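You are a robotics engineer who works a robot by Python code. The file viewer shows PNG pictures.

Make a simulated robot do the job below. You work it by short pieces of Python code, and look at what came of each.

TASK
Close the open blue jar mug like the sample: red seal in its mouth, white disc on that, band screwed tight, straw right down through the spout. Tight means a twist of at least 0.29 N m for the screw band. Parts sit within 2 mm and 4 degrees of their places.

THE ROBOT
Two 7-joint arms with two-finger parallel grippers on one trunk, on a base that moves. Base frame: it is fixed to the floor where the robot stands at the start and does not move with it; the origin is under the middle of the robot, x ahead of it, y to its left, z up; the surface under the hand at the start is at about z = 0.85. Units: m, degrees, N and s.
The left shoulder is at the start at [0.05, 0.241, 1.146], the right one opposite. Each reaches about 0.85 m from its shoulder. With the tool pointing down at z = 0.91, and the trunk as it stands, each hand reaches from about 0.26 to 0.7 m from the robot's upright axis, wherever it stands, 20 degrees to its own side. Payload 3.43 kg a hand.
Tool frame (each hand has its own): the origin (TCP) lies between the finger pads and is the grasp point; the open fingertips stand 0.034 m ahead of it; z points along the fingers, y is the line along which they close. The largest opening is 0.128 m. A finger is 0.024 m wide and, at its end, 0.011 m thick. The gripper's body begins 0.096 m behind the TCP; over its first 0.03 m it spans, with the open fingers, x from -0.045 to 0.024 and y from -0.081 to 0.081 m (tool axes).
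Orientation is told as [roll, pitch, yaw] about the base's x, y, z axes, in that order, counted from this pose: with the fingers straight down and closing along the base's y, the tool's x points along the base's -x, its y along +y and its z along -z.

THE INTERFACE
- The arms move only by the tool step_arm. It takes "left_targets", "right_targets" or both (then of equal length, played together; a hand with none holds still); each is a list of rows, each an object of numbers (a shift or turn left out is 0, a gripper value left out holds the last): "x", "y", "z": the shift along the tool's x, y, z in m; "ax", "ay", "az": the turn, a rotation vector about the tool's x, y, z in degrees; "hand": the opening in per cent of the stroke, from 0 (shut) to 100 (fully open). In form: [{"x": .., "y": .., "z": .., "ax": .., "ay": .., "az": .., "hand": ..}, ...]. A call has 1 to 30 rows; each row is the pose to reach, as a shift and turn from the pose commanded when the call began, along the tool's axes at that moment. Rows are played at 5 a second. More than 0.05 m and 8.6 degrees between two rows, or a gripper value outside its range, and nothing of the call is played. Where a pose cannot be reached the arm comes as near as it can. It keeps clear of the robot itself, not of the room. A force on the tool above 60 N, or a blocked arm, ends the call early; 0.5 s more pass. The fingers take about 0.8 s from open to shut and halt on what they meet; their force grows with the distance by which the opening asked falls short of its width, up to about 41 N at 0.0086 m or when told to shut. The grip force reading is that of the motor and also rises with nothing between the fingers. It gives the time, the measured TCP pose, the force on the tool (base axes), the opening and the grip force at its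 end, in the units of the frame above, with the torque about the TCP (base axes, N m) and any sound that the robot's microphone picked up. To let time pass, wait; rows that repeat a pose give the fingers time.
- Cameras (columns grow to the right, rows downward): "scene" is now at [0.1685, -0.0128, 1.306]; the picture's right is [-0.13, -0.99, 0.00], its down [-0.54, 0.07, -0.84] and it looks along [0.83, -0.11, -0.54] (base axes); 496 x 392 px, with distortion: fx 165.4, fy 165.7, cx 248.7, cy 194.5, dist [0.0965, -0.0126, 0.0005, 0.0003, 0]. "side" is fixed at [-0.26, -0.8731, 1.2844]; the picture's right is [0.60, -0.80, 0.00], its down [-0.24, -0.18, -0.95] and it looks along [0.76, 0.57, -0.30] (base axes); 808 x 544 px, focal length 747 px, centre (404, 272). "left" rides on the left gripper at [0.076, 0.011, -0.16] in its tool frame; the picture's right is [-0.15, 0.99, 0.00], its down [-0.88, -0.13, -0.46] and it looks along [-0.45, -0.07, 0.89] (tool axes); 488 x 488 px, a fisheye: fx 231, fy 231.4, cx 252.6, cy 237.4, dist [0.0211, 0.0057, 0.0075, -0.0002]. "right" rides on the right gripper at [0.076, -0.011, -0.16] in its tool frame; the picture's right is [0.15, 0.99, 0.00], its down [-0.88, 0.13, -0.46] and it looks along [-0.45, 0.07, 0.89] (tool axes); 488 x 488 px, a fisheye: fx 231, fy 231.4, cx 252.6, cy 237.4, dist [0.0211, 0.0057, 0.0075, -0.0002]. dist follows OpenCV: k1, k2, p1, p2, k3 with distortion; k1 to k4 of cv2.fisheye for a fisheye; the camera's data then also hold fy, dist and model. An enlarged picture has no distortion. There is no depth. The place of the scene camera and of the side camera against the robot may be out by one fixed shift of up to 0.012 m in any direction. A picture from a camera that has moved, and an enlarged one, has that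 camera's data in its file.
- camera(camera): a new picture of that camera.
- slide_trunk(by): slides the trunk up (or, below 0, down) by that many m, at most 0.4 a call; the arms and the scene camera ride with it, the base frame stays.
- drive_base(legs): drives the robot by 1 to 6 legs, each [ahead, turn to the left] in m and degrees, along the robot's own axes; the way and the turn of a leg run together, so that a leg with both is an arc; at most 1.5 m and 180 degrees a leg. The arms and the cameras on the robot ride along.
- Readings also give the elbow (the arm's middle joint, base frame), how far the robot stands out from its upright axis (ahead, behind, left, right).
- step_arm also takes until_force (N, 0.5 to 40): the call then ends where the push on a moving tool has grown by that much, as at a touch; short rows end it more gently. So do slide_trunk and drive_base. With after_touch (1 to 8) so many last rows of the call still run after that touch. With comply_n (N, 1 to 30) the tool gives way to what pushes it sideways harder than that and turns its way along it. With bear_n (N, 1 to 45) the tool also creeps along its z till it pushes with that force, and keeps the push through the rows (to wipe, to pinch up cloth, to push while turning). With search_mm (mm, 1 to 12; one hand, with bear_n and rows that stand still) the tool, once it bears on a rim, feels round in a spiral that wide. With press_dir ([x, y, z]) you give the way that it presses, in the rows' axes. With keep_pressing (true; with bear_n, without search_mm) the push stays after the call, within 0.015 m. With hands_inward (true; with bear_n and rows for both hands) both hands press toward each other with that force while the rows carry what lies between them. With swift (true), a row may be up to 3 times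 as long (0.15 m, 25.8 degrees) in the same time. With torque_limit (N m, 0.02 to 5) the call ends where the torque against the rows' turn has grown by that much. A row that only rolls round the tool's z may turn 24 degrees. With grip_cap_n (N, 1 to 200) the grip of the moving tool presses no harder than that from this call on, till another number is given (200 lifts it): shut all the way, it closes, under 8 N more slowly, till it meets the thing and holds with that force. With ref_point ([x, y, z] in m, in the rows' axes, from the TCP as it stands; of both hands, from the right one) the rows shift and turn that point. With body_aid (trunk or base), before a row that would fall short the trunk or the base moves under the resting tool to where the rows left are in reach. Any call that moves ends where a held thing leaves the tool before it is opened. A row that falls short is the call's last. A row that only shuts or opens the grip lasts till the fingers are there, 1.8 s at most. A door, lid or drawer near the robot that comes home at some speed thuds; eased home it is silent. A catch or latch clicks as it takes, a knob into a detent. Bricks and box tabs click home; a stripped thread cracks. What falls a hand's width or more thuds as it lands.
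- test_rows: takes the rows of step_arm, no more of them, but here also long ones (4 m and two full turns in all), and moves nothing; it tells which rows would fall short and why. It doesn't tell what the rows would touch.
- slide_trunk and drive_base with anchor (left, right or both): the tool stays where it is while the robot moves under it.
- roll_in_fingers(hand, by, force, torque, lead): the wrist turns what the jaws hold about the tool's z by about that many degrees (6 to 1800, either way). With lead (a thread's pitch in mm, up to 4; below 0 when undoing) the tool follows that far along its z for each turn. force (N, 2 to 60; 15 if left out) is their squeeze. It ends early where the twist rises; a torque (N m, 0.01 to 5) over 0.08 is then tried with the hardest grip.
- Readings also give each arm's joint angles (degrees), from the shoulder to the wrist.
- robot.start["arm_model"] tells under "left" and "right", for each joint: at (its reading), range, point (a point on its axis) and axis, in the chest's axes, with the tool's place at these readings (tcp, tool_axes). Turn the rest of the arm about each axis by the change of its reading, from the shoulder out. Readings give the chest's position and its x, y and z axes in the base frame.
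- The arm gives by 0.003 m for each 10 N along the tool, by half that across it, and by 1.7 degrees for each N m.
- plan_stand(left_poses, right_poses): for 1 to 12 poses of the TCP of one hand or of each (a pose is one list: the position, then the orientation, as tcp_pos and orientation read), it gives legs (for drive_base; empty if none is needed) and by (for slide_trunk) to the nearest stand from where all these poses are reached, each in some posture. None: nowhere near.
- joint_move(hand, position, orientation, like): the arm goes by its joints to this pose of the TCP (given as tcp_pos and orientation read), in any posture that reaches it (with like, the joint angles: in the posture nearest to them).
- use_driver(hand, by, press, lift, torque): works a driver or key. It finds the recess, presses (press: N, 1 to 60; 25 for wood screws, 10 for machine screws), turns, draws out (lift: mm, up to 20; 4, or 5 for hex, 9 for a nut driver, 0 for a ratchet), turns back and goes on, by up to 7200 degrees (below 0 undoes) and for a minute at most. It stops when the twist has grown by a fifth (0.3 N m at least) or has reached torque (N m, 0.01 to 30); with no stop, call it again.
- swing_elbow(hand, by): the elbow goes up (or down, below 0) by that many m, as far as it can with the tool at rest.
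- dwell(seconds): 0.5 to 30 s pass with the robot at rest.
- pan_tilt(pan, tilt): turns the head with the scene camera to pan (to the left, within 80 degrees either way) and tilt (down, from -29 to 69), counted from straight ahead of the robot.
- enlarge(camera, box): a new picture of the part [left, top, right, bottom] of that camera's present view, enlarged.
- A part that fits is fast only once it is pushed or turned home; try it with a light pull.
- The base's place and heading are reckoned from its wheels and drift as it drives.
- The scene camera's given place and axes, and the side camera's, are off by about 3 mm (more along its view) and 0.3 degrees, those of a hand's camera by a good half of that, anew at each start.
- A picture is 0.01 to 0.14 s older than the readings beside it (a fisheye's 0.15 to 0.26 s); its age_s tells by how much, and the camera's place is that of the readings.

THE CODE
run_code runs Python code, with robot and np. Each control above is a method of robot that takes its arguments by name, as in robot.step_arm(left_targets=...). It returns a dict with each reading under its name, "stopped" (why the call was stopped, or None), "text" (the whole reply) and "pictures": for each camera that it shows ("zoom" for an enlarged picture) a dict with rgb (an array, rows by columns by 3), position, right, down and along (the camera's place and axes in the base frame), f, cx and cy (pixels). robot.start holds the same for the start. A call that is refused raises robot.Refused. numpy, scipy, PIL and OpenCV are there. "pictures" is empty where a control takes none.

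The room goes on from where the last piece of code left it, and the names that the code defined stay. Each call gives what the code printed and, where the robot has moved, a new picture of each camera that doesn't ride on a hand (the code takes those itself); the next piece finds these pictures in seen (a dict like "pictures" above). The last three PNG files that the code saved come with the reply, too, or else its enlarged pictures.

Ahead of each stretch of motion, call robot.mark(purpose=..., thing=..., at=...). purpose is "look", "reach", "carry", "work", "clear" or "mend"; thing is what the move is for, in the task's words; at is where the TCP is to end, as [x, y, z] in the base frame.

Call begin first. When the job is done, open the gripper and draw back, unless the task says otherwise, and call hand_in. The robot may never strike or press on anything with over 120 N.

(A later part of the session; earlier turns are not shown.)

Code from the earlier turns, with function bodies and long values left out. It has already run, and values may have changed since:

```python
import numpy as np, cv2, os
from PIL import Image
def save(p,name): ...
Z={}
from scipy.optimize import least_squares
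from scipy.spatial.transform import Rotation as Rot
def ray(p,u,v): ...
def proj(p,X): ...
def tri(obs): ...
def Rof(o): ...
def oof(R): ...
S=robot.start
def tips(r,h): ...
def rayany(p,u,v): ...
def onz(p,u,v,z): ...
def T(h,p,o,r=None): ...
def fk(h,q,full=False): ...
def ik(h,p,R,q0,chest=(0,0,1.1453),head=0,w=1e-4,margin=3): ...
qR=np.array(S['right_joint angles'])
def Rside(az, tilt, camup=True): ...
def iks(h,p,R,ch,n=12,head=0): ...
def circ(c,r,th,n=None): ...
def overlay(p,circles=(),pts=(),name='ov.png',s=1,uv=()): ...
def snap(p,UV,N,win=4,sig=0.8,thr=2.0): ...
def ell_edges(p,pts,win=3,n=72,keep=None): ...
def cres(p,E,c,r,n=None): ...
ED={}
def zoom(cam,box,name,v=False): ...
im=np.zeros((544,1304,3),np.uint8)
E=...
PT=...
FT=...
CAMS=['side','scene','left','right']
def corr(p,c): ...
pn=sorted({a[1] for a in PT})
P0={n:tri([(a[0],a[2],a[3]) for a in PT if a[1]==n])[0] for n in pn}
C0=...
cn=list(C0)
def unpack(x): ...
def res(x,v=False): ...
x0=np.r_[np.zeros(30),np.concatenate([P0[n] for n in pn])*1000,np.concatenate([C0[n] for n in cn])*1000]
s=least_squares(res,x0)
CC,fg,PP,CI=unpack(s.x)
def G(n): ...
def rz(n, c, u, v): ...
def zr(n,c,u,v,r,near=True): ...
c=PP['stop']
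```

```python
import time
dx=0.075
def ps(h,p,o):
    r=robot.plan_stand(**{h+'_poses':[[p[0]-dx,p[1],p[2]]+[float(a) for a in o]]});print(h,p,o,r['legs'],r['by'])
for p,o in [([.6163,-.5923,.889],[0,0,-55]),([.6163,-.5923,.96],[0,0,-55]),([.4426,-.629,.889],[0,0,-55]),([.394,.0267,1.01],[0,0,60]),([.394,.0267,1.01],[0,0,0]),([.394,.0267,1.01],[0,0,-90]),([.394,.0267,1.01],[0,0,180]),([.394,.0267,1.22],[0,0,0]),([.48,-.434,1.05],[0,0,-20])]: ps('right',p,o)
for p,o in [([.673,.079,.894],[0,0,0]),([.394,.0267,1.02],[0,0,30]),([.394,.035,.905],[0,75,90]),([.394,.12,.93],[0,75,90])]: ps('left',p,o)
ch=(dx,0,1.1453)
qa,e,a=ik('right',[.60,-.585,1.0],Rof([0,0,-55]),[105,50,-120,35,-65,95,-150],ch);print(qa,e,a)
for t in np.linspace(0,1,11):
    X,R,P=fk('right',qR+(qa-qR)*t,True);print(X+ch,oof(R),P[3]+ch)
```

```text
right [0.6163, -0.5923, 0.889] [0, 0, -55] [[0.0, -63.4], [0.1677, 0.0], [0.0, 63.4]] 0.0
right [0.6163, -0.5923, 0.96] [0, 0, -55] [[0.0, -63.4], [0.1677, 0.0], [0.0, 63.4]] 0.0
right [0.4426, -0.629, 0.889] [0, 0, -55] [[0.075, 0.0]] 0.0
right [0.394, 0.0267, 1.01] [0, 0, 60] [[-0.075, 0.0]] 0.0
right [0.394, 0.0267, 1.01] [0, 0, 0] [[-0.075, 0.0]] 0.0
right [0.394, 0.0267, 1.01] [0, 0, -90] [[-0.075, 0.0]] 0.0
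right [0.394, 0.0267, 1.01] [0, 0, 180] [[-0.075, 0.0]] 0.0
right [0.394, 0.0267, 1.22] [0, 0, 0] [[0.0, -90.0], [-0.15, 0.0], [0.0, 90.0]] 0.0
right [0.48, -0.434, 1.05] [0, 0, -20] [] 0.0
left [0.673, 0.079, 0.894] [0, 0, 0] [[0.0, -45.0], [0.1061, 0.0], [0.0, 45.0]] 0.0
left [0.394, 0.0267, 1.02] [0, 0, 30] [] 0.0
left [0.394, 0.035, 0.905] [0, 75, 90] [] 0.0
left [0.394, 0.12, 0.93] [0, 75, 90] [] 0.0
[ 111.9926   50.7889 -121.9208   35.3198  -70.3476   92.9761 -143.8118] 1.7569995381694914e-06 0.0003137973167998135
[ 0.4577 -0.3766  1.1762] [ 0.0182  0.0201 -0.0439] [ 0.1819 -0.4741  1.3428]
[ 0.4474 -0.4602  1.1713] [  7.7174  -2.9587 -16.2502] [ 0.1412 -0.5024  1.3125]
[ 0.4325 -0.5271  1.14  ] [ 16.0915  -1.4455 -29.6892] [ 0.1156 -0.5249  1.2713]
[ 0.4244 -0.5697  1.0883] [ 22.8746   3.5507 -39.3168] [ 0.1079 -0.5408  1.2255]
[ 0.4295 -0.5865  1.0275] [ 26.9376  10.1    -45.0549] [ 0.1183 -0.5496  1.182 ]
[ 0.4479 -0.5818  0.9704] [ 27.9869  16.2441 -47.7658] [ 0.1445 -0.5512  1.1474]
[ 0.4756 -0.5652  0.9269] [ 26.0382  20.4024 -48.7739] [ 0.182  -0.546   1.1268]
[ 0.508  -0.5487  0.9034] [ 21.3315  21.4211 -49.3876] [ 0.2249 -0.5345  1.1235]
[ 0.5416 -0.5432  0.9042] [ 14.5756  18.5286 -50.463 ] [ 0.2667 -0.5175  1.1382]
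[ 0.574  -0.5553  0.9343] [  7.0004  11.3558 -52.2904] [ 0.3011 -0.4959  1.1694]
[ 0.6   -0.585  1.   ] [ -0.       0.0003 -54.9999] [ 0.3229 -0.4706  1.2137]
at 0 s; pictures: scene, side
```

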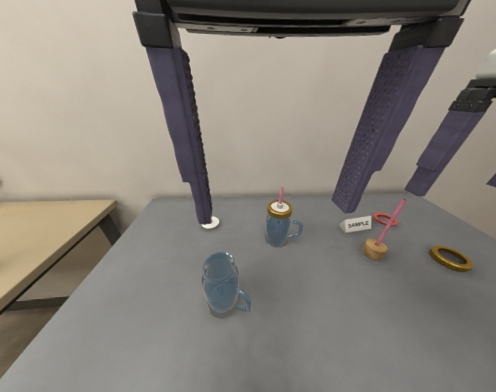

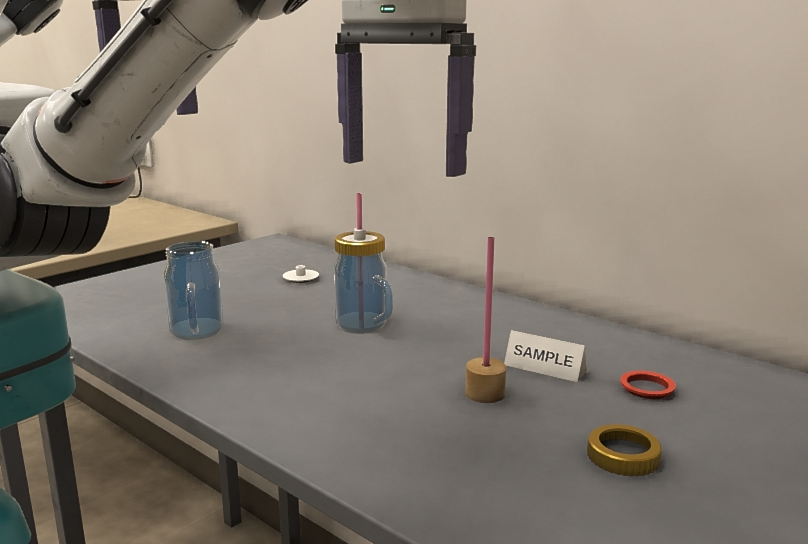

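```python
def tr(h,L,r=None):
    t=robot.test_rows(**{h+'_targets':[T(h,[p[0]-dx,p[1],p[2]],o,r) for p,o in L]})['text'];print(h,t)
tr('left',[([.394,-.0267,1.22],[0,0,0]),([.394,-.0267,1.01],[0,0,0]),([.394,-.0267,1.01],[0,0,60]),([.394,-.0267,1.01],[0,0,-60]),([.394,-.0267,1.01],[0,0,-120]),([.394,-.0267,1.01],[0,0,-179])])
tr('left',[([.55,.3,1.1],[0,0,30]),([.6163,.5923,.96],[0,0,55]),([.6163,.5923,.885],[0,0,55]),([.4426,.629,.95],[0,0,55]),([.4426,.629,.885],[0,0,55])])
tr('left',[([.673,.079,1.0],[0,0,0]),([.673,.079,.89],[0,0,0]),([.6,.079,1.06],[0,0,0]),([.394,.0267,1.06],[0,0,30]),([.394,.0267,1.02],[0,0,30]),([.394,.06,1.07],[0,10,50]),([.394,.14,1.0],[0,50,80]),([.394,.13,.93],[0,75,90]),([.394,.035,.905],[0,75,90])])
for end,yaw in [([.55,-.55,1.12],-40),([.52,-.56,1.1],-40),([.50,-.58,1.08],-45),([.48,-.59,1.05],-45),([.53,-.59,1.05],-45),([.56,-.58,1.06],-45)]:
  for like in ([150,55,-140,60,-45,95,-150],[110,60,-110,60,-75,105,-150],[60,70,-70,60,-110,105,-150]):
    qa,e,a=ik('right',end,Rof([0,0,yaw]),like,ch)
    L=[fk('right',qR+(qa-qR)*t) for t in np.linspace(0,1,21)]
    X=np.array([l[0]+ch for l in L]);tilt=max(np.degrees(np.arccos(-l[1][2,2])) for l in L)
    tp=np.array([l[0]+ch+l[1]@[0,sy*.07,zz] for l in L for sy in(1,-1) for zz in (.034,0,-.05)])
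    ds=np.sqrt(((tp[:,:2]-[.48,-.434])**2).sum(1)+np.maximum(tp[:,2]-1.053,0)**2).min()
    print(end,qa.round(0),round(e,4),'sink',round(end[2]-X[:,2].min(),3),'tilt',round(tilt),'straw',round(ds,3))
```

```text
left every row is in reach
left every row is in reach
left every row is in reach
code17:10: RuntimeWarning: invalid value encountered in arccos
  X=np.array([l[0]+ch for l in L]);tilt=max(np.degrees(np.arccos(-l[1][2,2])) for l in L)
Traceback (most recent call last):
  File "code17", line 13, in <module>
    print(end,qa.round(0),round(e,4),'sink',round(end[2]-X[:,2].min(),3),'tilt',round(tilt),'straw',round(ds,3))
                                                                                ~~~~~^^^^^^
ValueError: cannot convert float NaN to integer
at 0 s; pictures: scene, side
```

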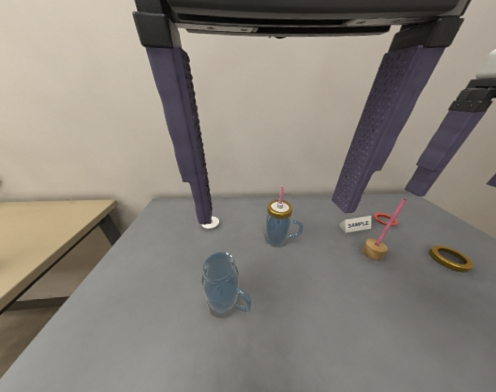

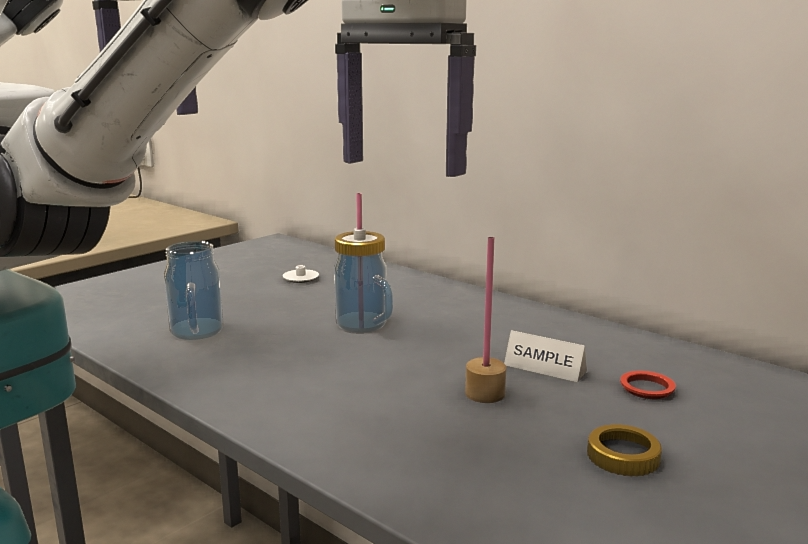

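```python
for end,yaw in [([.55,-.55,1.12],-40),([.52,-.56,1.1],-40),([.50,-.58,1.08],-45),([.48,-.59,1.05],-45),([.53,-.59,1.05],-45),([.56,-.58,1.06],-45),([.58,-.58,1.02],-45)]:
  for like in ([160,55,-140,60,-45,95,-150],[110,60,-110,60,-75,105,-150],[60,70,-70,60,-110,105,-150]):
    qa,e,a=ik('right',end,Rof([0,0,yaw]),like,ch)
    L=[fk('right',qR+(qa-qR)*t) for t in np.linspace(0,1,21)]
    X=np.array([l[0]+ch for l in L]);tilt=max(np.degrees(np.arccos(min(1,-l[1][2,2]))) for l in L)
    tp=np.array([l[0]+ch+l[1]@[0,sy*.07,zz] for l in L for sy in(1,-1) for zz in (.034,0,-.05)])
    ds=np.sqrt(((tp[:,:2]-[.48,-.434])**2).sum(1)+np.maximum(tp[:,2]-1.053,0)**2).min()
    print(end,qa.round(0),round(e,4),'sink',round(end[2]-X[:,2].min(),3),'tilt',round(tilt),'straw',round(ds,3))
```

```text
[0.55, -0.55, 1.12] [ 141.   51. -144.   52.  -61.  100. -151.] 0.0 sink 0.145 tilt 37 straw 0.027
[0.55, -0.55, 1.12] [ 126.   58. -108.   52.  -83.  111. -148.] 0.0 sink 0.109 tilt 27 straw 0.066
[0.55, -0.55, 1.12] [ 124.   58. -105.   52.  -85.  112. -148.] 0.0 sink 0.106 tilt 26 straw 0.069
[0.52, -0.56, 1.1] [ 146.   59. -144.   63.  -67.  100. -148.] 0.0 sink 0.111 tilt 33 straw 0.024
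[0.52, -0.56, 1.1] [ 126.   66. -107.   62.  -85.  111. -145.] 0.0 sink 0.077 tilt 23 straw 0.064
[0.52, -0.56, 1.1] [ 125.   66. -104.   62.  -86.  112. -145.] 0.0 sink 0.075 tilt 22 straw 0.066
[0.5, -0.58, 1.08] [ 149.   65. -144.   66.  -72.  100. -143.] 0.0 sink 0.091 tilt 29 straw 0.034
[0.5, -0.58, 1.08] [ 125.   71. -106.   66.  -87.  111. -141.] 0.0 sink 0.058 tilt 20 straw 0.08
[0.5, -0.58, 1.08] [ 122.   72. -100.   66.  -89.  112. -141.] 0.0 sink 0.054 tilt 19 straw 0.085
[0.48, -0.59, 1.05] [ 151.   72. -144.   72.  -77.  100. -142.] 0.0 sink 0.063 tilt 25 straw 0.045
[0.48, -0.59, 1.05] [ 123.   77. -105.   72.  -89.  109. -141.] 0.0 sink 0.035 tilt 17 straw 0.09
[0.48, -0.59, 1.05] [ 109.   78.  -87.   72.  -93.  112. -141.] 0.0 sink 0.024 tilt 14 straw 0.093
[0.53, -0.59, 1.05] [ 139.   61. -144.   58.  -67.   94. -148.] 0.0 sink 0.095 tilt 32 straw 0.045
[0.53, -0.59, 1.05] [ 121.   67. -109.   58.  -85.  104. -145.] 0.0 sink 0.061 tilt 22 straw 0.09
[0.53, -0.59, 1.05] [ 101.   67.  -77.   58.  -99.  112. -146.] 0.0 sink 0.038 tilt 16 straw 0.093
[0.56, -0.58, 1.06] [ 133.   54. -144.   49.  -61.   94. -150.] 0.0 sink 0.121 tilt 36 straw 0.045
[0.56, -0.58, 1.06] [ 119.   60. -110.   49.  -83.  104. -147.] 0.0 sink 0.084 tilt 26 straw 0.089
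[0.56, -0.58, 1.06] [ 103.   60.  -77.   49. -101.  112. -148.] 0.0 sink 0.058 tilt 19 straw 0.093
[0.58, -0.58, 1.02] [ 126.   52. -144.   46.  -58.   89. -152.] 0.0 sink 0.113 tilt 37 straw 0.051
[0.58, -0.58, 1.02] [ 113.   57. -110.   45.  -81.   98. -148.] 0.0 sink 0.076 tilt 27 straw 0.085
[0.58, -0.58, 1.02] [  91.   56.  -61.   45. -111.  111. -150.] 0.0 sink 0.039 tilt 18 straw 0.093
at 0 s; pictures: none, as the robot has not moved
```

```python
def show(r,hs=('left','right')):
    global LAST;LAST=r
    print('t',r.get('clock'),'stopped:',r['stopped'],'base',r.get('robot x, y, heading'),'chest',r.get('chest position'))
    for h in hs: print(h,r[h+'_tcp_pos'],r[h+'_orientation'],'F',r[h+'_ft_force'],'T',r[h+'_wrist_torque'],'w',r[h+'_grip_width'],r[h+'_finger_force'],'q',r[h+'_joint angles'])
    known=set(S.keys())
    for k in r:
        if k not in known: print('  ',k,':',r[k])
robot.mark(purpose='reach',thing='red seal',at=[0.616,-0.592,0.889])
r=robot.drive_base(legs=[[0.075,0]]);show(r);print(r['text'])
```

```text
t 1.3 stopped: None base [0.0761, 0.0032, 0.2] chest [0.0758, -0.0016, 1.1458]
left [0.3753, -0.0521, 1.2268] [0.0, 0.0, 0.0] F [0.2, -0.1, -0.1] T [0.01, -0.02, 0.01] w 0.1278 0.0 q [125.4, -0.6, -68.8, 78.4, 123.8, -113.6, 93.1]
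right [0.458, -0.3772, 1.1772] [0.0, 0.0, -0.1] F [-0.4, 0.0, -0.7] T [-0.02, 0.0, -0.01] w 0.1278 0.1 q [-11.3, 129.4, 31.3, 93.5, -49.7, 100.8, -157.5]
clock: 1.3
left_tcp_pos: [0.3753, -0.0521, 1.2268]
left_orientation: [0.0, 0.0, 0.0]
left_ft_force: [0.2, -0.1, -0.1]
left_wrist_torque: [0.01, -0.02, 0.01]
left_grip_width: 0.1278
left_finger_force: 0.0
left_joint angles: [125.4, -0.6, -68.8, 78.4, 123.8, -113.6, 93.1]
left_elbow: [0.3756, 0.2185, 1.3318]
right_tcp_pos: [0.458, -0.3772, 1.1772]
right_orientation: [0.0, 0.0, -0.1]
right_ft_force: [-0.4, 0.0, -0.7]
right_wrist_torque: [-0.02, 0.0, -0.01]
right_grip_width: 0.1278
right_finger_force: 0.1
right_joint angles: [-11.3, 129.4, 31.3, 93.5, -49.7, 100.8, -157.5]
right_elbow: [0.1833, -0.4738, 1.3437]
trunk travel left (down, up): [-0.318, 0.083]
robot x, y, heading: [0.0761, 0.0032, 0.2]
stands out: [0.428, 0.28, 0.297, 0.546]
chest position: [0.0758, -0.0016, 1.1458]
chest axes: [[1.0, 0.0, -0.0005], [0.0, 1.0, 0.0], [0.0005, 0.0, 1.0]]
head pan, tilt: [-7.4, 32.8]
at 1 s; pictures: scene, side
```

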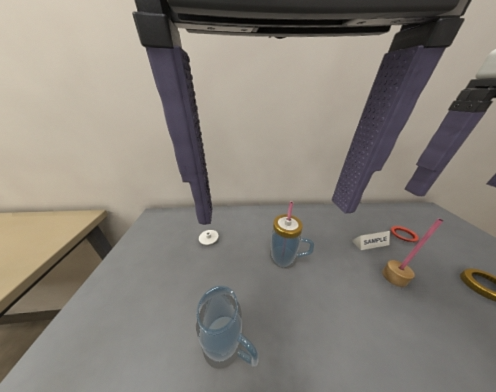

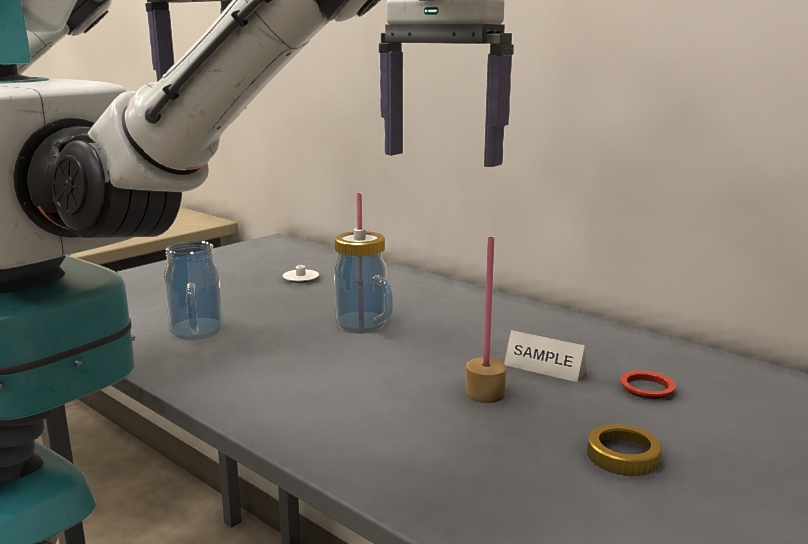

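```python
S1=r
def projany(p,X):
    X=np.atleast_2d(X)-p['position'];Y=np.c_[X@p['right'],X@p['down'],X@p['along']]
    m=p.get('model')
    if m is None: return np.c_[p['cx']+p['f']*Y[:,0]/Y[:,2],p['cy']+p['f']*Y[:,1]/Y[:,2]]
    K=np.array([[p['f'],0,p['cx']],[0,p['fy'],p['cy']],[0,0,1.]])
    if m=='fisheye': return cv2.fisheye.projectPoints(Y[None].copy(),np.zeros(3),np.zeros(3),K,p['dist'])[0].reshape(-1,2)
    return cv2.projectPoints(Y,np.zeros(3),np.zeros(3),K,p['dist'])[0].reshape(-1,2)
def look(cam,X,rad,name):
    p=robot.camera(camera=cam)['pictures'][cam];X=np.array(X[:3],float)
    q=corr(p,CC[cam]);d=X-q['position'];d/=np.linalg.norm(d);a=np.cross(d,q['down']);a/=np.linalg.norm(a);b=np.cross(d,a)
    th=np.linspace(0,6.28,16);U=projany(q,X+rad*(np.cos(th)[:,None]*a+np.sin(th)[:,None]*b))
    H,W=p['rgb'].shape[:2]
    box=[max(0,U[:,0].min()),max(0,U[:,1].min()),min(W,U[:,0].max()),min(H,U[:,1].max())]
    z=zoom(cam,box,name);z['state']=LAST;return z
def tile(ims,name):
    H=max(i.shape[0] for i in ims);Image.fromarray(np.hstack([np.pad(i,((0,H-i.shape[0]),(0,0),(0,0))) for i in ims])).save(name)
look('left',CI['rim'],.045,'l_jar1');look('scene',CI['rim'],.045,'c_jar1');look('right',[.48,-.434,.98],.045,'r_straw1');look('right',CI['bandin'],.05,'r_band1');look('scene',CI['discout'],.05,'c_disc1');look('right',CI['sealout'],.05,'r_seal1')
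look('side',[.458,-.377,1.15],.07,'s_fing1')
cc=lambda k:[(CI[k][:3],CI[k][3])]
tile([overlay(G('l_jar1'),cc('rim'),name=None),overlay(G('c_jar1'),cc('rim'),name=None),overlay(G('c_disc1'),cc('discout'),name=None)],'a.png')
tile([overlay(G('r_straw1'),pts=[PP['stop'],PP['hole']],name=None),overlay(G('r_band1'),cc('bandin'),name=None),overlay(G('r_seal1'),cc('sealout'),name=None)],'b.png')
def tips(r,h):
    R=Rof(r[h+'_orientation']);p=np.array(r[h+'_tcp_pos']);w=r[h+'_grip_width']/2+.0012
    return [p+R@np.array([sx*.0119,sy*w,.0342]) for sx in(1,-1) for sy in(1,-1)]
overlay(G('s_fing1'),pts=tips(S1,'right'),name='c.png');
```

```text
at 1 s; pictures: a.png, b.png, c.png
```

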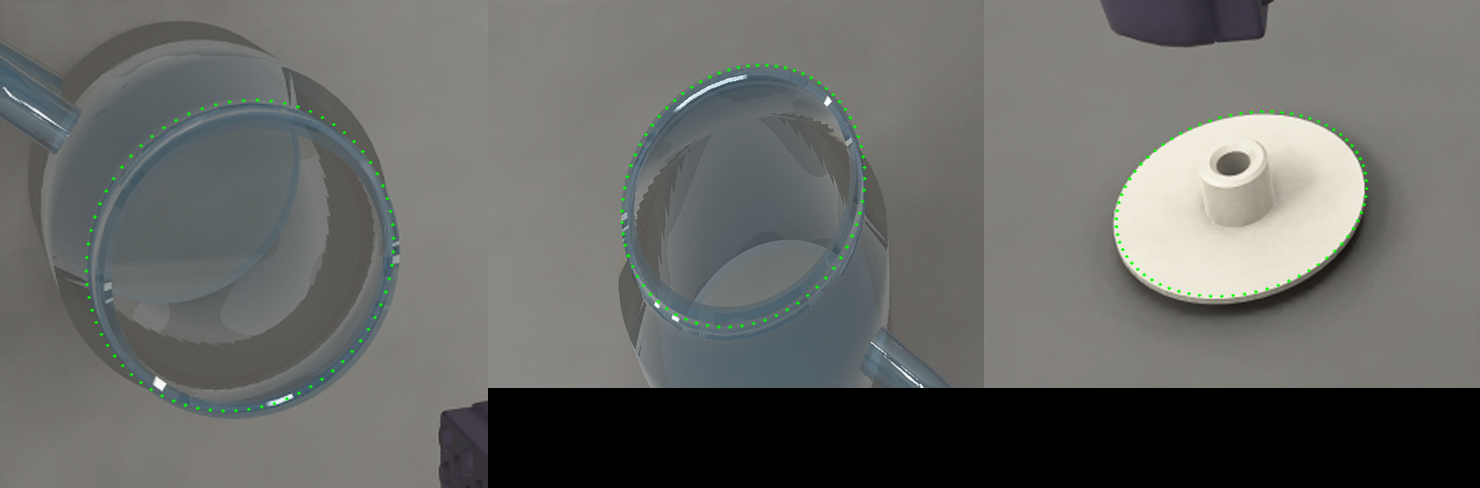

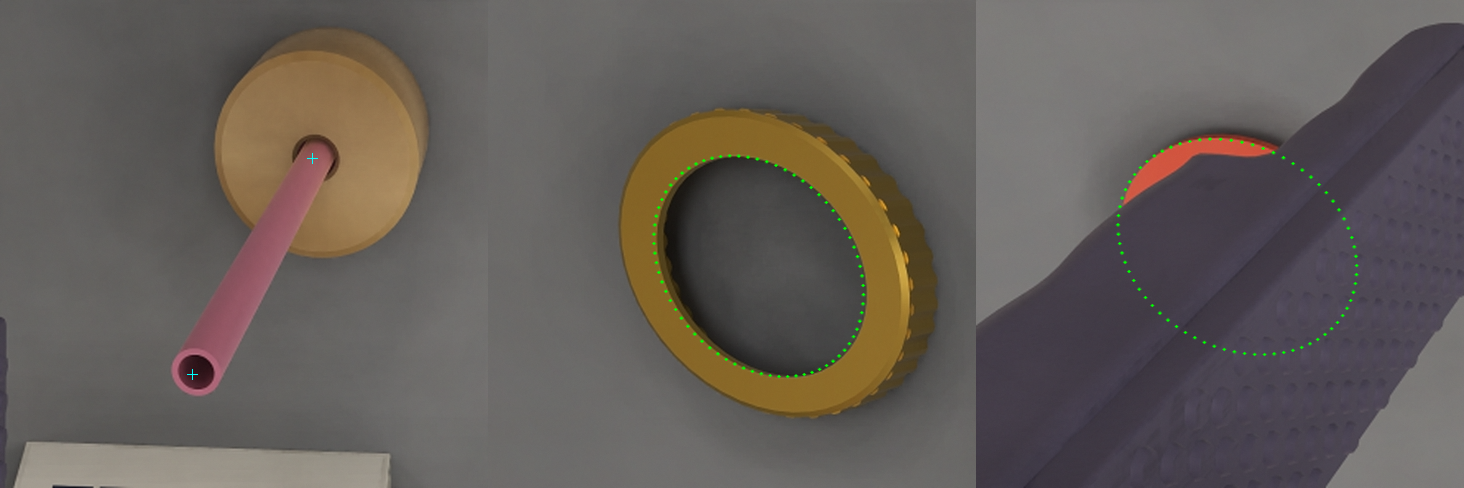

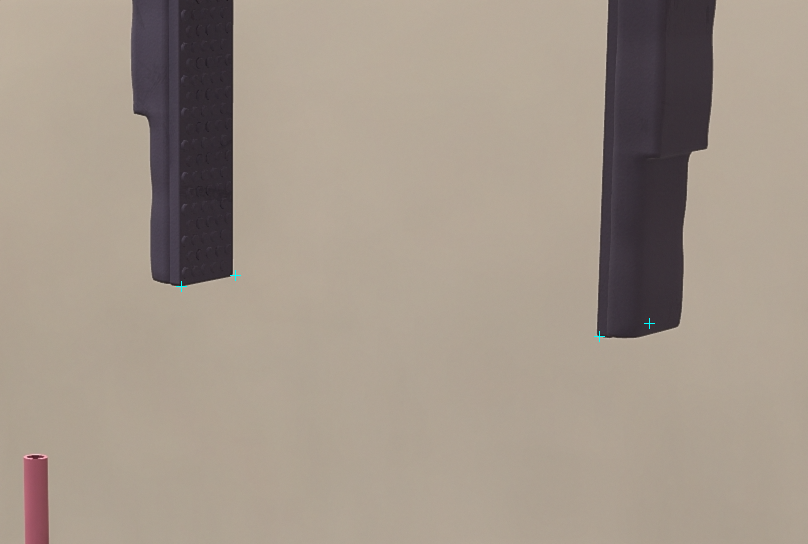

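```python
ch=(0.075,-0.0008,1.1463)
end=[.54,-.59,1.03]
qa,e,a=ik('right',end,Rof([0,0,-45]),[85,66,-60,55,-110,108,-148],ch,margin=5);print(qa,e,a)
L=[fk('right',qR+(qa-qR)*t) for t in np.linspace(0,1,21)];print(min(l[0][2]+ch[2] for l in L))
robot.mark(purpose='reach',thing='red seal',at=[0.616,-0.592,0.889])
r=robot.joint_move(hand='right',position=end,orientation=[0,0,-45],like=[float(a) for a in qa]);show(r)
look('right',CI['sealout'],.05,'r_seal2');overlay(G('r_seal2'),cc('sealout'),name='a.png',s=2);
```

```text
[  95.9792   66.3655  -73.1174   57.2024 -100.48    109.9999 -145.6632] 4.341056662990488e-06 0.00084044806918917
1.000081905190234
t 5.3 stopped: None base [0.0765, 0.0032, 0.2] chest [0.0762, -0.0001, 1.1476]
left [0.3752, -0.052, 1.2269] [0.0, 0.0, 0.0] F [-0.6, 1.0, 0.0] T [-0.01, 0.0, -0.01] w 0.1278 0.0 q [125.4, -0.5, -69.0, 78.6, 123.9, -113.3, 93.0]
right [0.5398, -0.5905, 1.0303] [-0.1, 0.1, -44.9] F [0.2, -0.5, -0.5] T [0.0, -0.01, 0.01] w 0.1278 0.1 q [93.9, 66.1, -69.7, 56.9, -102.1, 110.8, -146.1]
at 5 s; pictures: scene, side, r_seal2.png, a.png
```

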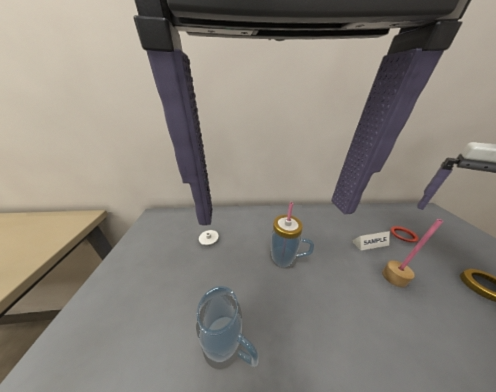

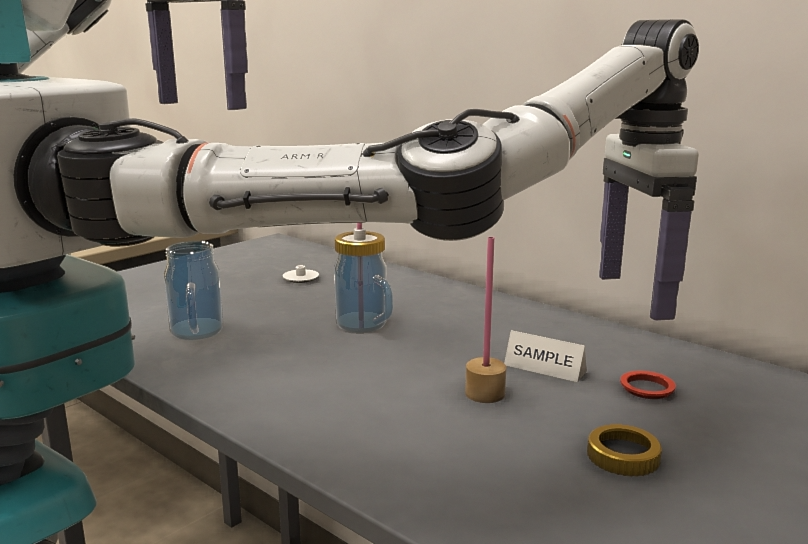

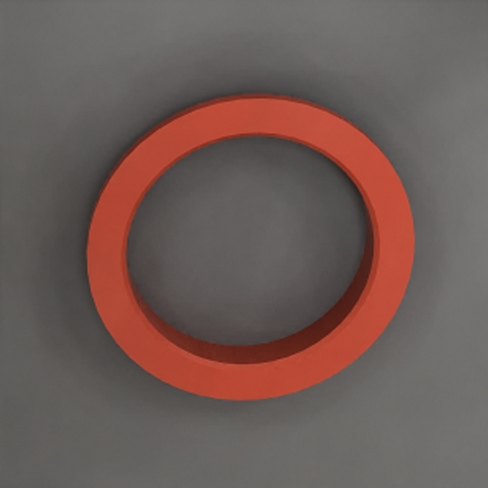

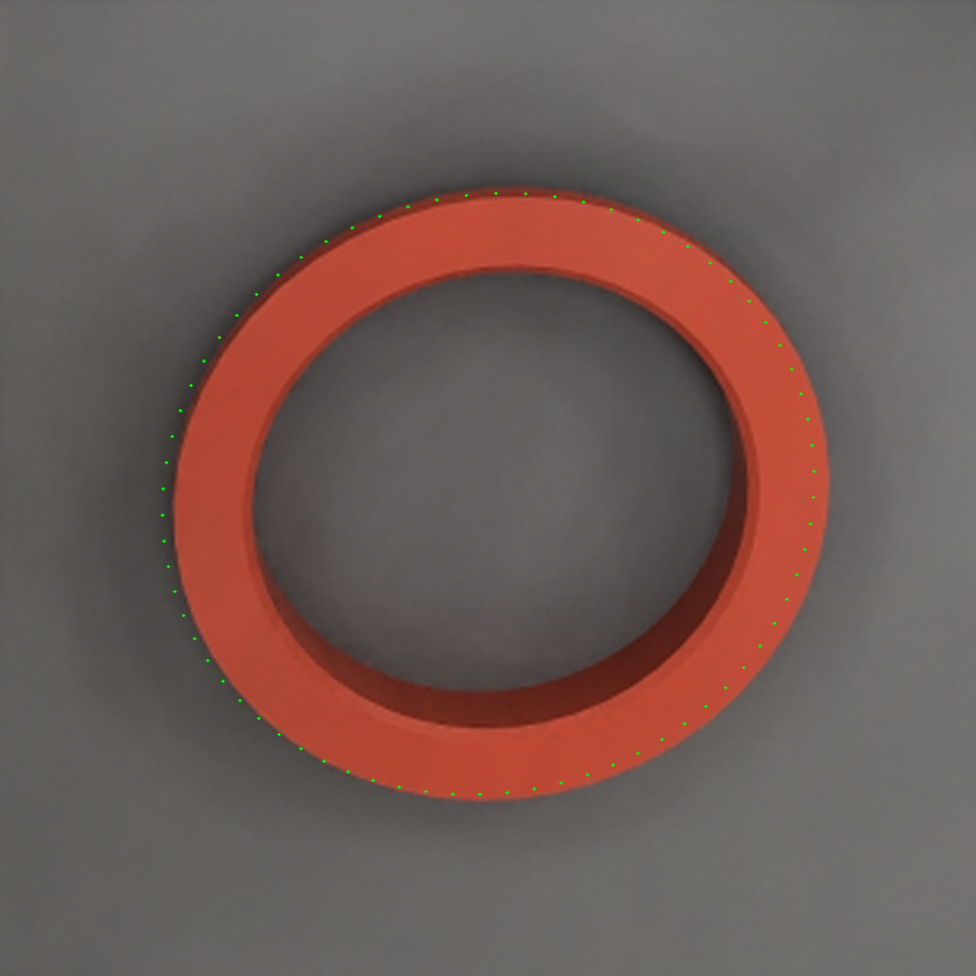

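```python
from scipy.interpolate import CubicSpline, PchipInterpolator
from scipy.spatial.transform import RotationSpline
def fitc(n,c,r,free='xy',win=(8,3,2),th=None,tilt=None,thr=2.0,pic=None):
    p=pic or G(n);c=np.array(c[:3],float);th=np.arange(0,360,4.) if th is None else np.asarray(th,float);tl=np.array(tilt if tilt is not None else [0.,0.])
    idx=[i for i,k in enumerate('xyzrab') if k in free];x=np.r_[c*1e3,r*1e3,tl]
    for w in win:
        U=proj(p,circ(x[:3]/1e3,x[3]/1e3,th,x[4:]));Tn=proj(p,circ(x[:3]/1e3,x[3]/1e3,th+.5,x[4:]))-U;N=np.c_[Tn[:,1],-Tn[:,0]];N/=np.linalg.norm(N,axis=1)[:,None]
        E=snap(p,U,N,w,thr=thr)
        def f(y):
            z=x.copy();z[idx]=y;return cres(p,E,z[:3]/1e3,z[3]/1e3,z[4:])
        s=least_squares(f,x[idx],loss='cauchy',f_scale=.7);x[idx]=s.x
    print(n,'fit',x.round(2),'n',len(E),'med',np.median(abs(s.fun)).round(2))
    return x[:3]/1e3,x[3]/1e3,x[4:],E
cs,_,_,E=fitc('r_seal2',CI['sealout'],.0335,win=(10,3,2));ED['r_seal2','sealout']=E
fitc('r_seal2',cs,.0335,'xyr',win=(3,2))
CMD={'left':(np.array([.3752,-.052,1.2268]),Rof([0,0,0])),'right':(np.array(end),Rof([0,0,-45]))}
HAND={'left':100.,'right':100.}
def curve(h,wps):
    P=[CMD[h][0]]+[np.array(w[0],float) for w in wps]
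    Rs=[CMD[h][1]]
    for w in wps: Rs.append(Rs[-1] if w[1] is None else (w[1] if np.ndim(w[1])==2 else Rof(w[1])))
    Rr=Rot.from_matrix(np.array(Rs))
    d=[max(np.linalg.norm(P[i+1]-P[i])/.044,np.degrees((Rr[i+1]*Rr[i].inv()).magnitude())/7.8,1e-3) for i in range(len(wps))]
    t=np.r_[0,np.cumsum(d)];L=t[-1];t/=L
    ps=PchipInterpolator(t,np.array(P));rv=(Rr*Rr[0].inv()).as_rotvec();rs=PchipInterpolator(t,rv)
    f=lambda s:(ps(s),(Rot.from_rotvec(rs(s))*Rr[0]).as_matrix())
    ss=np.linspace(0,1,201);X=ps(ss);Q=Rot.from_rotvec(rs(ss))
    dl=np.maximum(np.linalg.norm(np.diff(X,axis=0),axis=1)/.046,np.degrees((Q[1:]*Q[:-1].inv()).magnitude())/8.2)+1e-9
    cl=np.r_[0,np.cumsum(dl)]
    return (lambda u:f(np.interp(u*cl[-1],cl,ss))),cl[-1]
def prof(n):
    k=min(3,(n+1)//2);v=np.array([min(1,(i+1)/(k+.0),(n-i)/(k+.5)) for i in range(n)]);return np.cumsum(v)/v.sum()
def plan(n=None,hand=None,**W):
    hand=hand or {};cv={h:curve(h,w) for h,w in W.items()};L=max(c[1] for c in cv.values())
    m=n or 1
    while np.diff(np.r_[0,prof(m)]).max()*L>1: m+=1
    u=prof(m);A={};ends={}
    for h,(f,_) in cv.items():
        p0,Rc=CMD[h];rows=[]
        for s in u:
            p,R=f(s);d=Rc.T@(p-p0);a=Rot.from_matrix(Rc.T@R).as_rotvec(degrees=True)
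            row=dict(x=d[0],y=d[1],z=d[2],ax=a[0],ay=a[1],az=a[2])
            if h in hand: row['hand']=hand[h](s) if callable(hand[h]) else HAND[h]+(hand[h]-HAND[h])*min(1,s*1.3)
            rows.append({k:float(v) for k,v in row.items()})
        A[h+'_targets']=rows;ends[h]=f(1.)
    return A,ends
def go(n=None,hand=None,opts=None,test=True,**W):
    A,ends=plan(n,hand,**W)
    if test:
        t=robot.test_rows(**A)['text']
        if 'every row is in reach' not in t: raise RuntimeError(t)
    r=robot.step_arm(**A,**(opts or {}))
    for h in W:
        if r['stopped']: CMD[h]=(np.array(r[h+'_tcp_pos']),Rof(r[h+'_orientation']))
        else: CMD[h]=ends[h]
        if 'hand' in A[h+'_targets'][-1]: HAND[h]=A[h+'_targets'][-1]['hand']
    print('rows',len(A[list(A)[0]]));show(r,list(W));return r
robot.mark(purpose='reach',thing='red seal and white disc',at=[float(cs[0]),float(cs[1]),0.889])
r=go(right=[([cs[0]-.012,cs[1],0.96],[0,0,-48]),([cs[0],cs[1],0.912],[0,0,-50])],left=[([.63,.062,1.04],[0,0,25]),([.6725,.079,0.935],[0,0,30])],hand={'right':66,'left':32});print(r['right_elbow'],r['left_elbow'],r['pictures'].keys())
look('right',cs,.06,'r_seal3');look('left',CI['discout'],.05,'l_disc3');look('side',cs+[0,0,.01],.05,'s_seal3');
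```

```text
r_seal2 fit [ 617.5  -591.57  859.5    33.5     0.      0.  ] n 89 med 0.75
r_seal2 fit [ 617.55 -591.55  859.5    33.66    0.      0.  ] n 90 med 0.21
rows 13
t 8.3 stopped: None base [0.0765, 0.0032, 0.2] chest [0.0751, -0.0005, 1.1459]
right [0.6181, -0.5923, 0.9118] [-0.1, 0.2, -49.8] F [-0.1, 1.4, -0.2] T [-0.02, -0.02, 0.0] w 0.0859 0.1 q [85.8, 46.9, -72.0, 24.2, -104.7, 93.5, -153.8]
left [0.674, 0.0799, 0.9325] [0.1, -0.1, 29.9] F [-0.5, -1.0, -0.4] T [-0.02, 0.01, -0.03] w 0.0408 0.1 q [98.8, 6.9, -105.2, 49.1, 105.8, -85.2, 70.2]
   left joints allow a turn about the tool's z of : [240.0, -100.0]
   right joints allow a turn about the tool's z of : [320.0, -20.0]
[0.3491, -0.4557, 1.1351] [0.4343, 0.2584, 1.1867] dict_keys([])
at 8 s; pictures: scene, side, r_seal3.png, l_disc3.png, s_seal3.png
```

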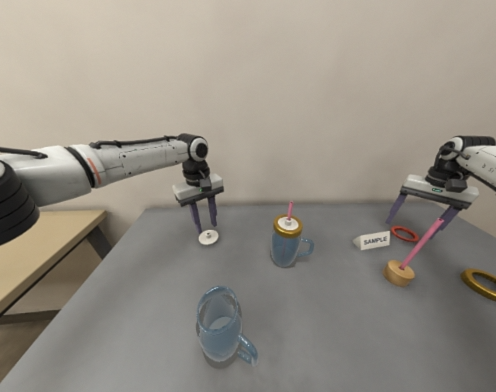

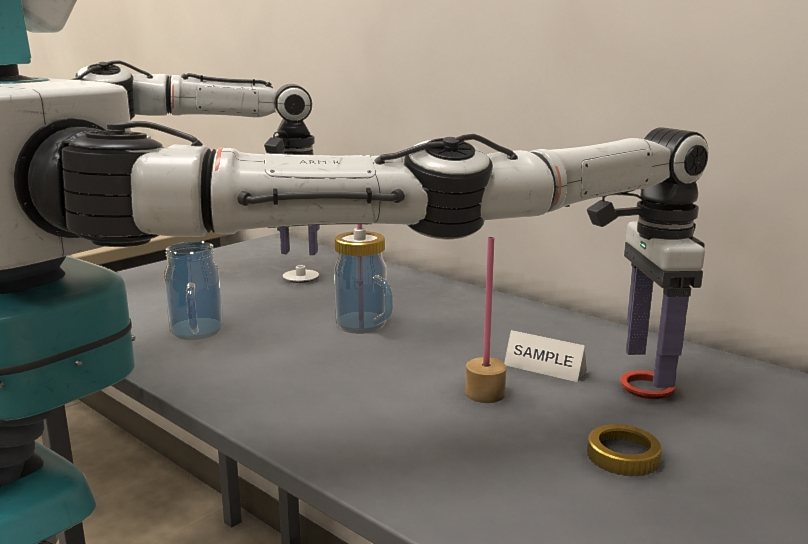

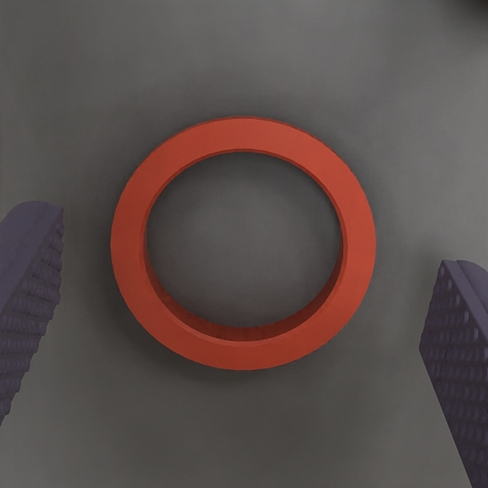

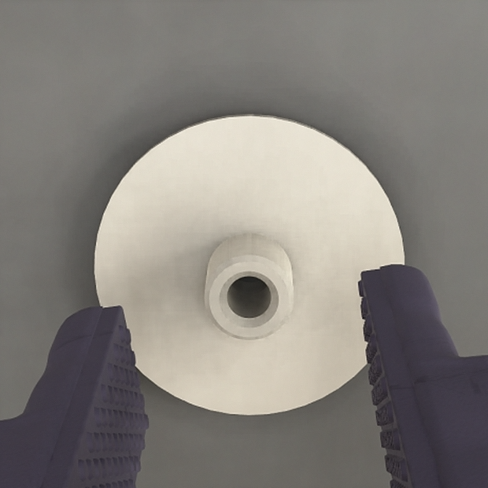

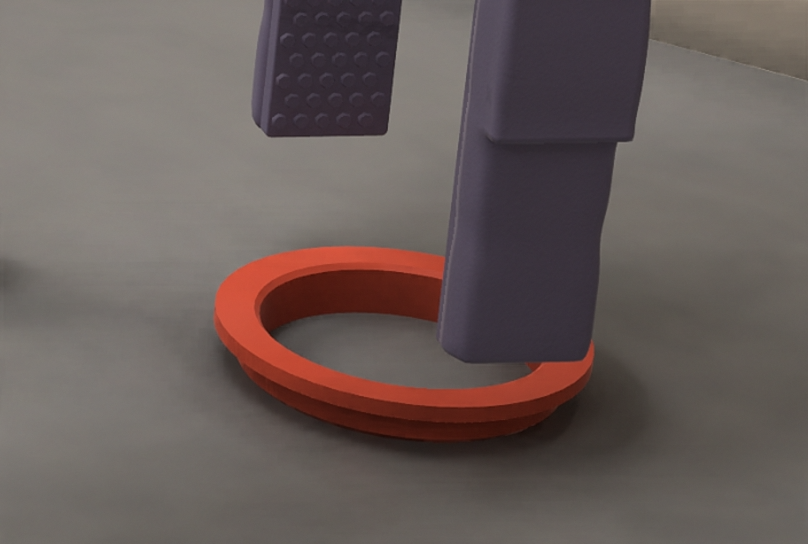

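```python
for n,h in [('r_fA','right'),('r_seal1','right'),('r_seal2','right'),('r_seal3','right'),('l_fA','left'),('l_jar1','left'),('l_disc3','left')]:
    st=Z[n].get('state',S);R=Rof(st[h+'_orientation']);print(n,R.T@(Z[n]['position']-st[h+'_tcp_pos']),R.T@Z[n]['along'],R.T@Z[n]['right'])
cs,_,_,E=fitc('r_seal3',cs,.0336);ED['r_seal3','sealout']=E
fitc('r_seal3',cs,.0336,'xyr',win=(3,2))
cd,_,_,E=fitc('l_disc3',CI['discout'],.033,win=(16,6,3,2));ED['l_disc3','discout']=E
fitc('l_disc3',cd,.033,'xyr',win=(3,2))
print('spout top',onz(G('l_disc3'),249,298,.874))
tile([overlay(G('r_seal3'),[(cs,.0336)],tips(r,'right'),name=None,s=1.5),overlay(G('l_disc3'),[(cd,.033)],tips(r,'left'),name=None,s=1.5)],'a.png')
look('side',cd+[0,0,.025],.05,'s_disc3')
overlay(G('s_seal3'),[(cs,.0336)],tips(r,'right'),name='b.png',s=1.5);overlay(G('s_disc3'),[(cd,.033)],tips(r,'left'),name='c.png',s=1.5);
```

```text
r_fA [ 0.0754 -0.0114 -0.1604] [-0.4507  0.0673  0.8902] [0.1476 0.989  0.0001]
r_seal1 [ 0.0761 -0.0101 -0.1605] [-0.45    0.0679  0.8905] [ 0.149   0.9888 -0.0001]
r_seal2 [ 0.0759 -0.0094 -0.1608] [-0.4505  0.0667  0.8902] [ 0.1442  0.9895 -0.0013]
r_seal3 [ 0.0769 -0.0113 -0.1601] [-0.4512  0.0681  0.8898] [ 0.1462  0.9893 -0.0016]
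l_fA [ 0.0768  0.011  -0.1596] [-0.4497 -0.0663  0.8908] [-0.1458  0.9894  0.0002]
l_jar1 [ 0.0762  0.0132 -0.1582] [-0.4503 -0.066   0.8905] [-0.1469  0.9891 -0.0009]
l_disc3 [ 0.0747  0.0115 -0.1607] [-0.4508 -0.0687  0.89  ] [-0.1478  0.989   0.0015]
r_seal3 fit [ 616.27 -591.64  859.5    33.6     0.      0.  ] n 88 med 0.22
r_seal3 fit [ 616.27 -591.64  859.5    33.56    0.      0.  ] n 87 med 0.21
l_disc3 fit [675.94  80.5  857.91  33.     0.     0.  ] n 74 med 0.58
l_disc3 fit [675.87  80.39 857.91  32.84   0.     0.  ] n 76 med 0.19
spout top [0.6755 0.0804 0.874 ]
at 8 s; pictures: s_disc3.png, b.png, c.png
```

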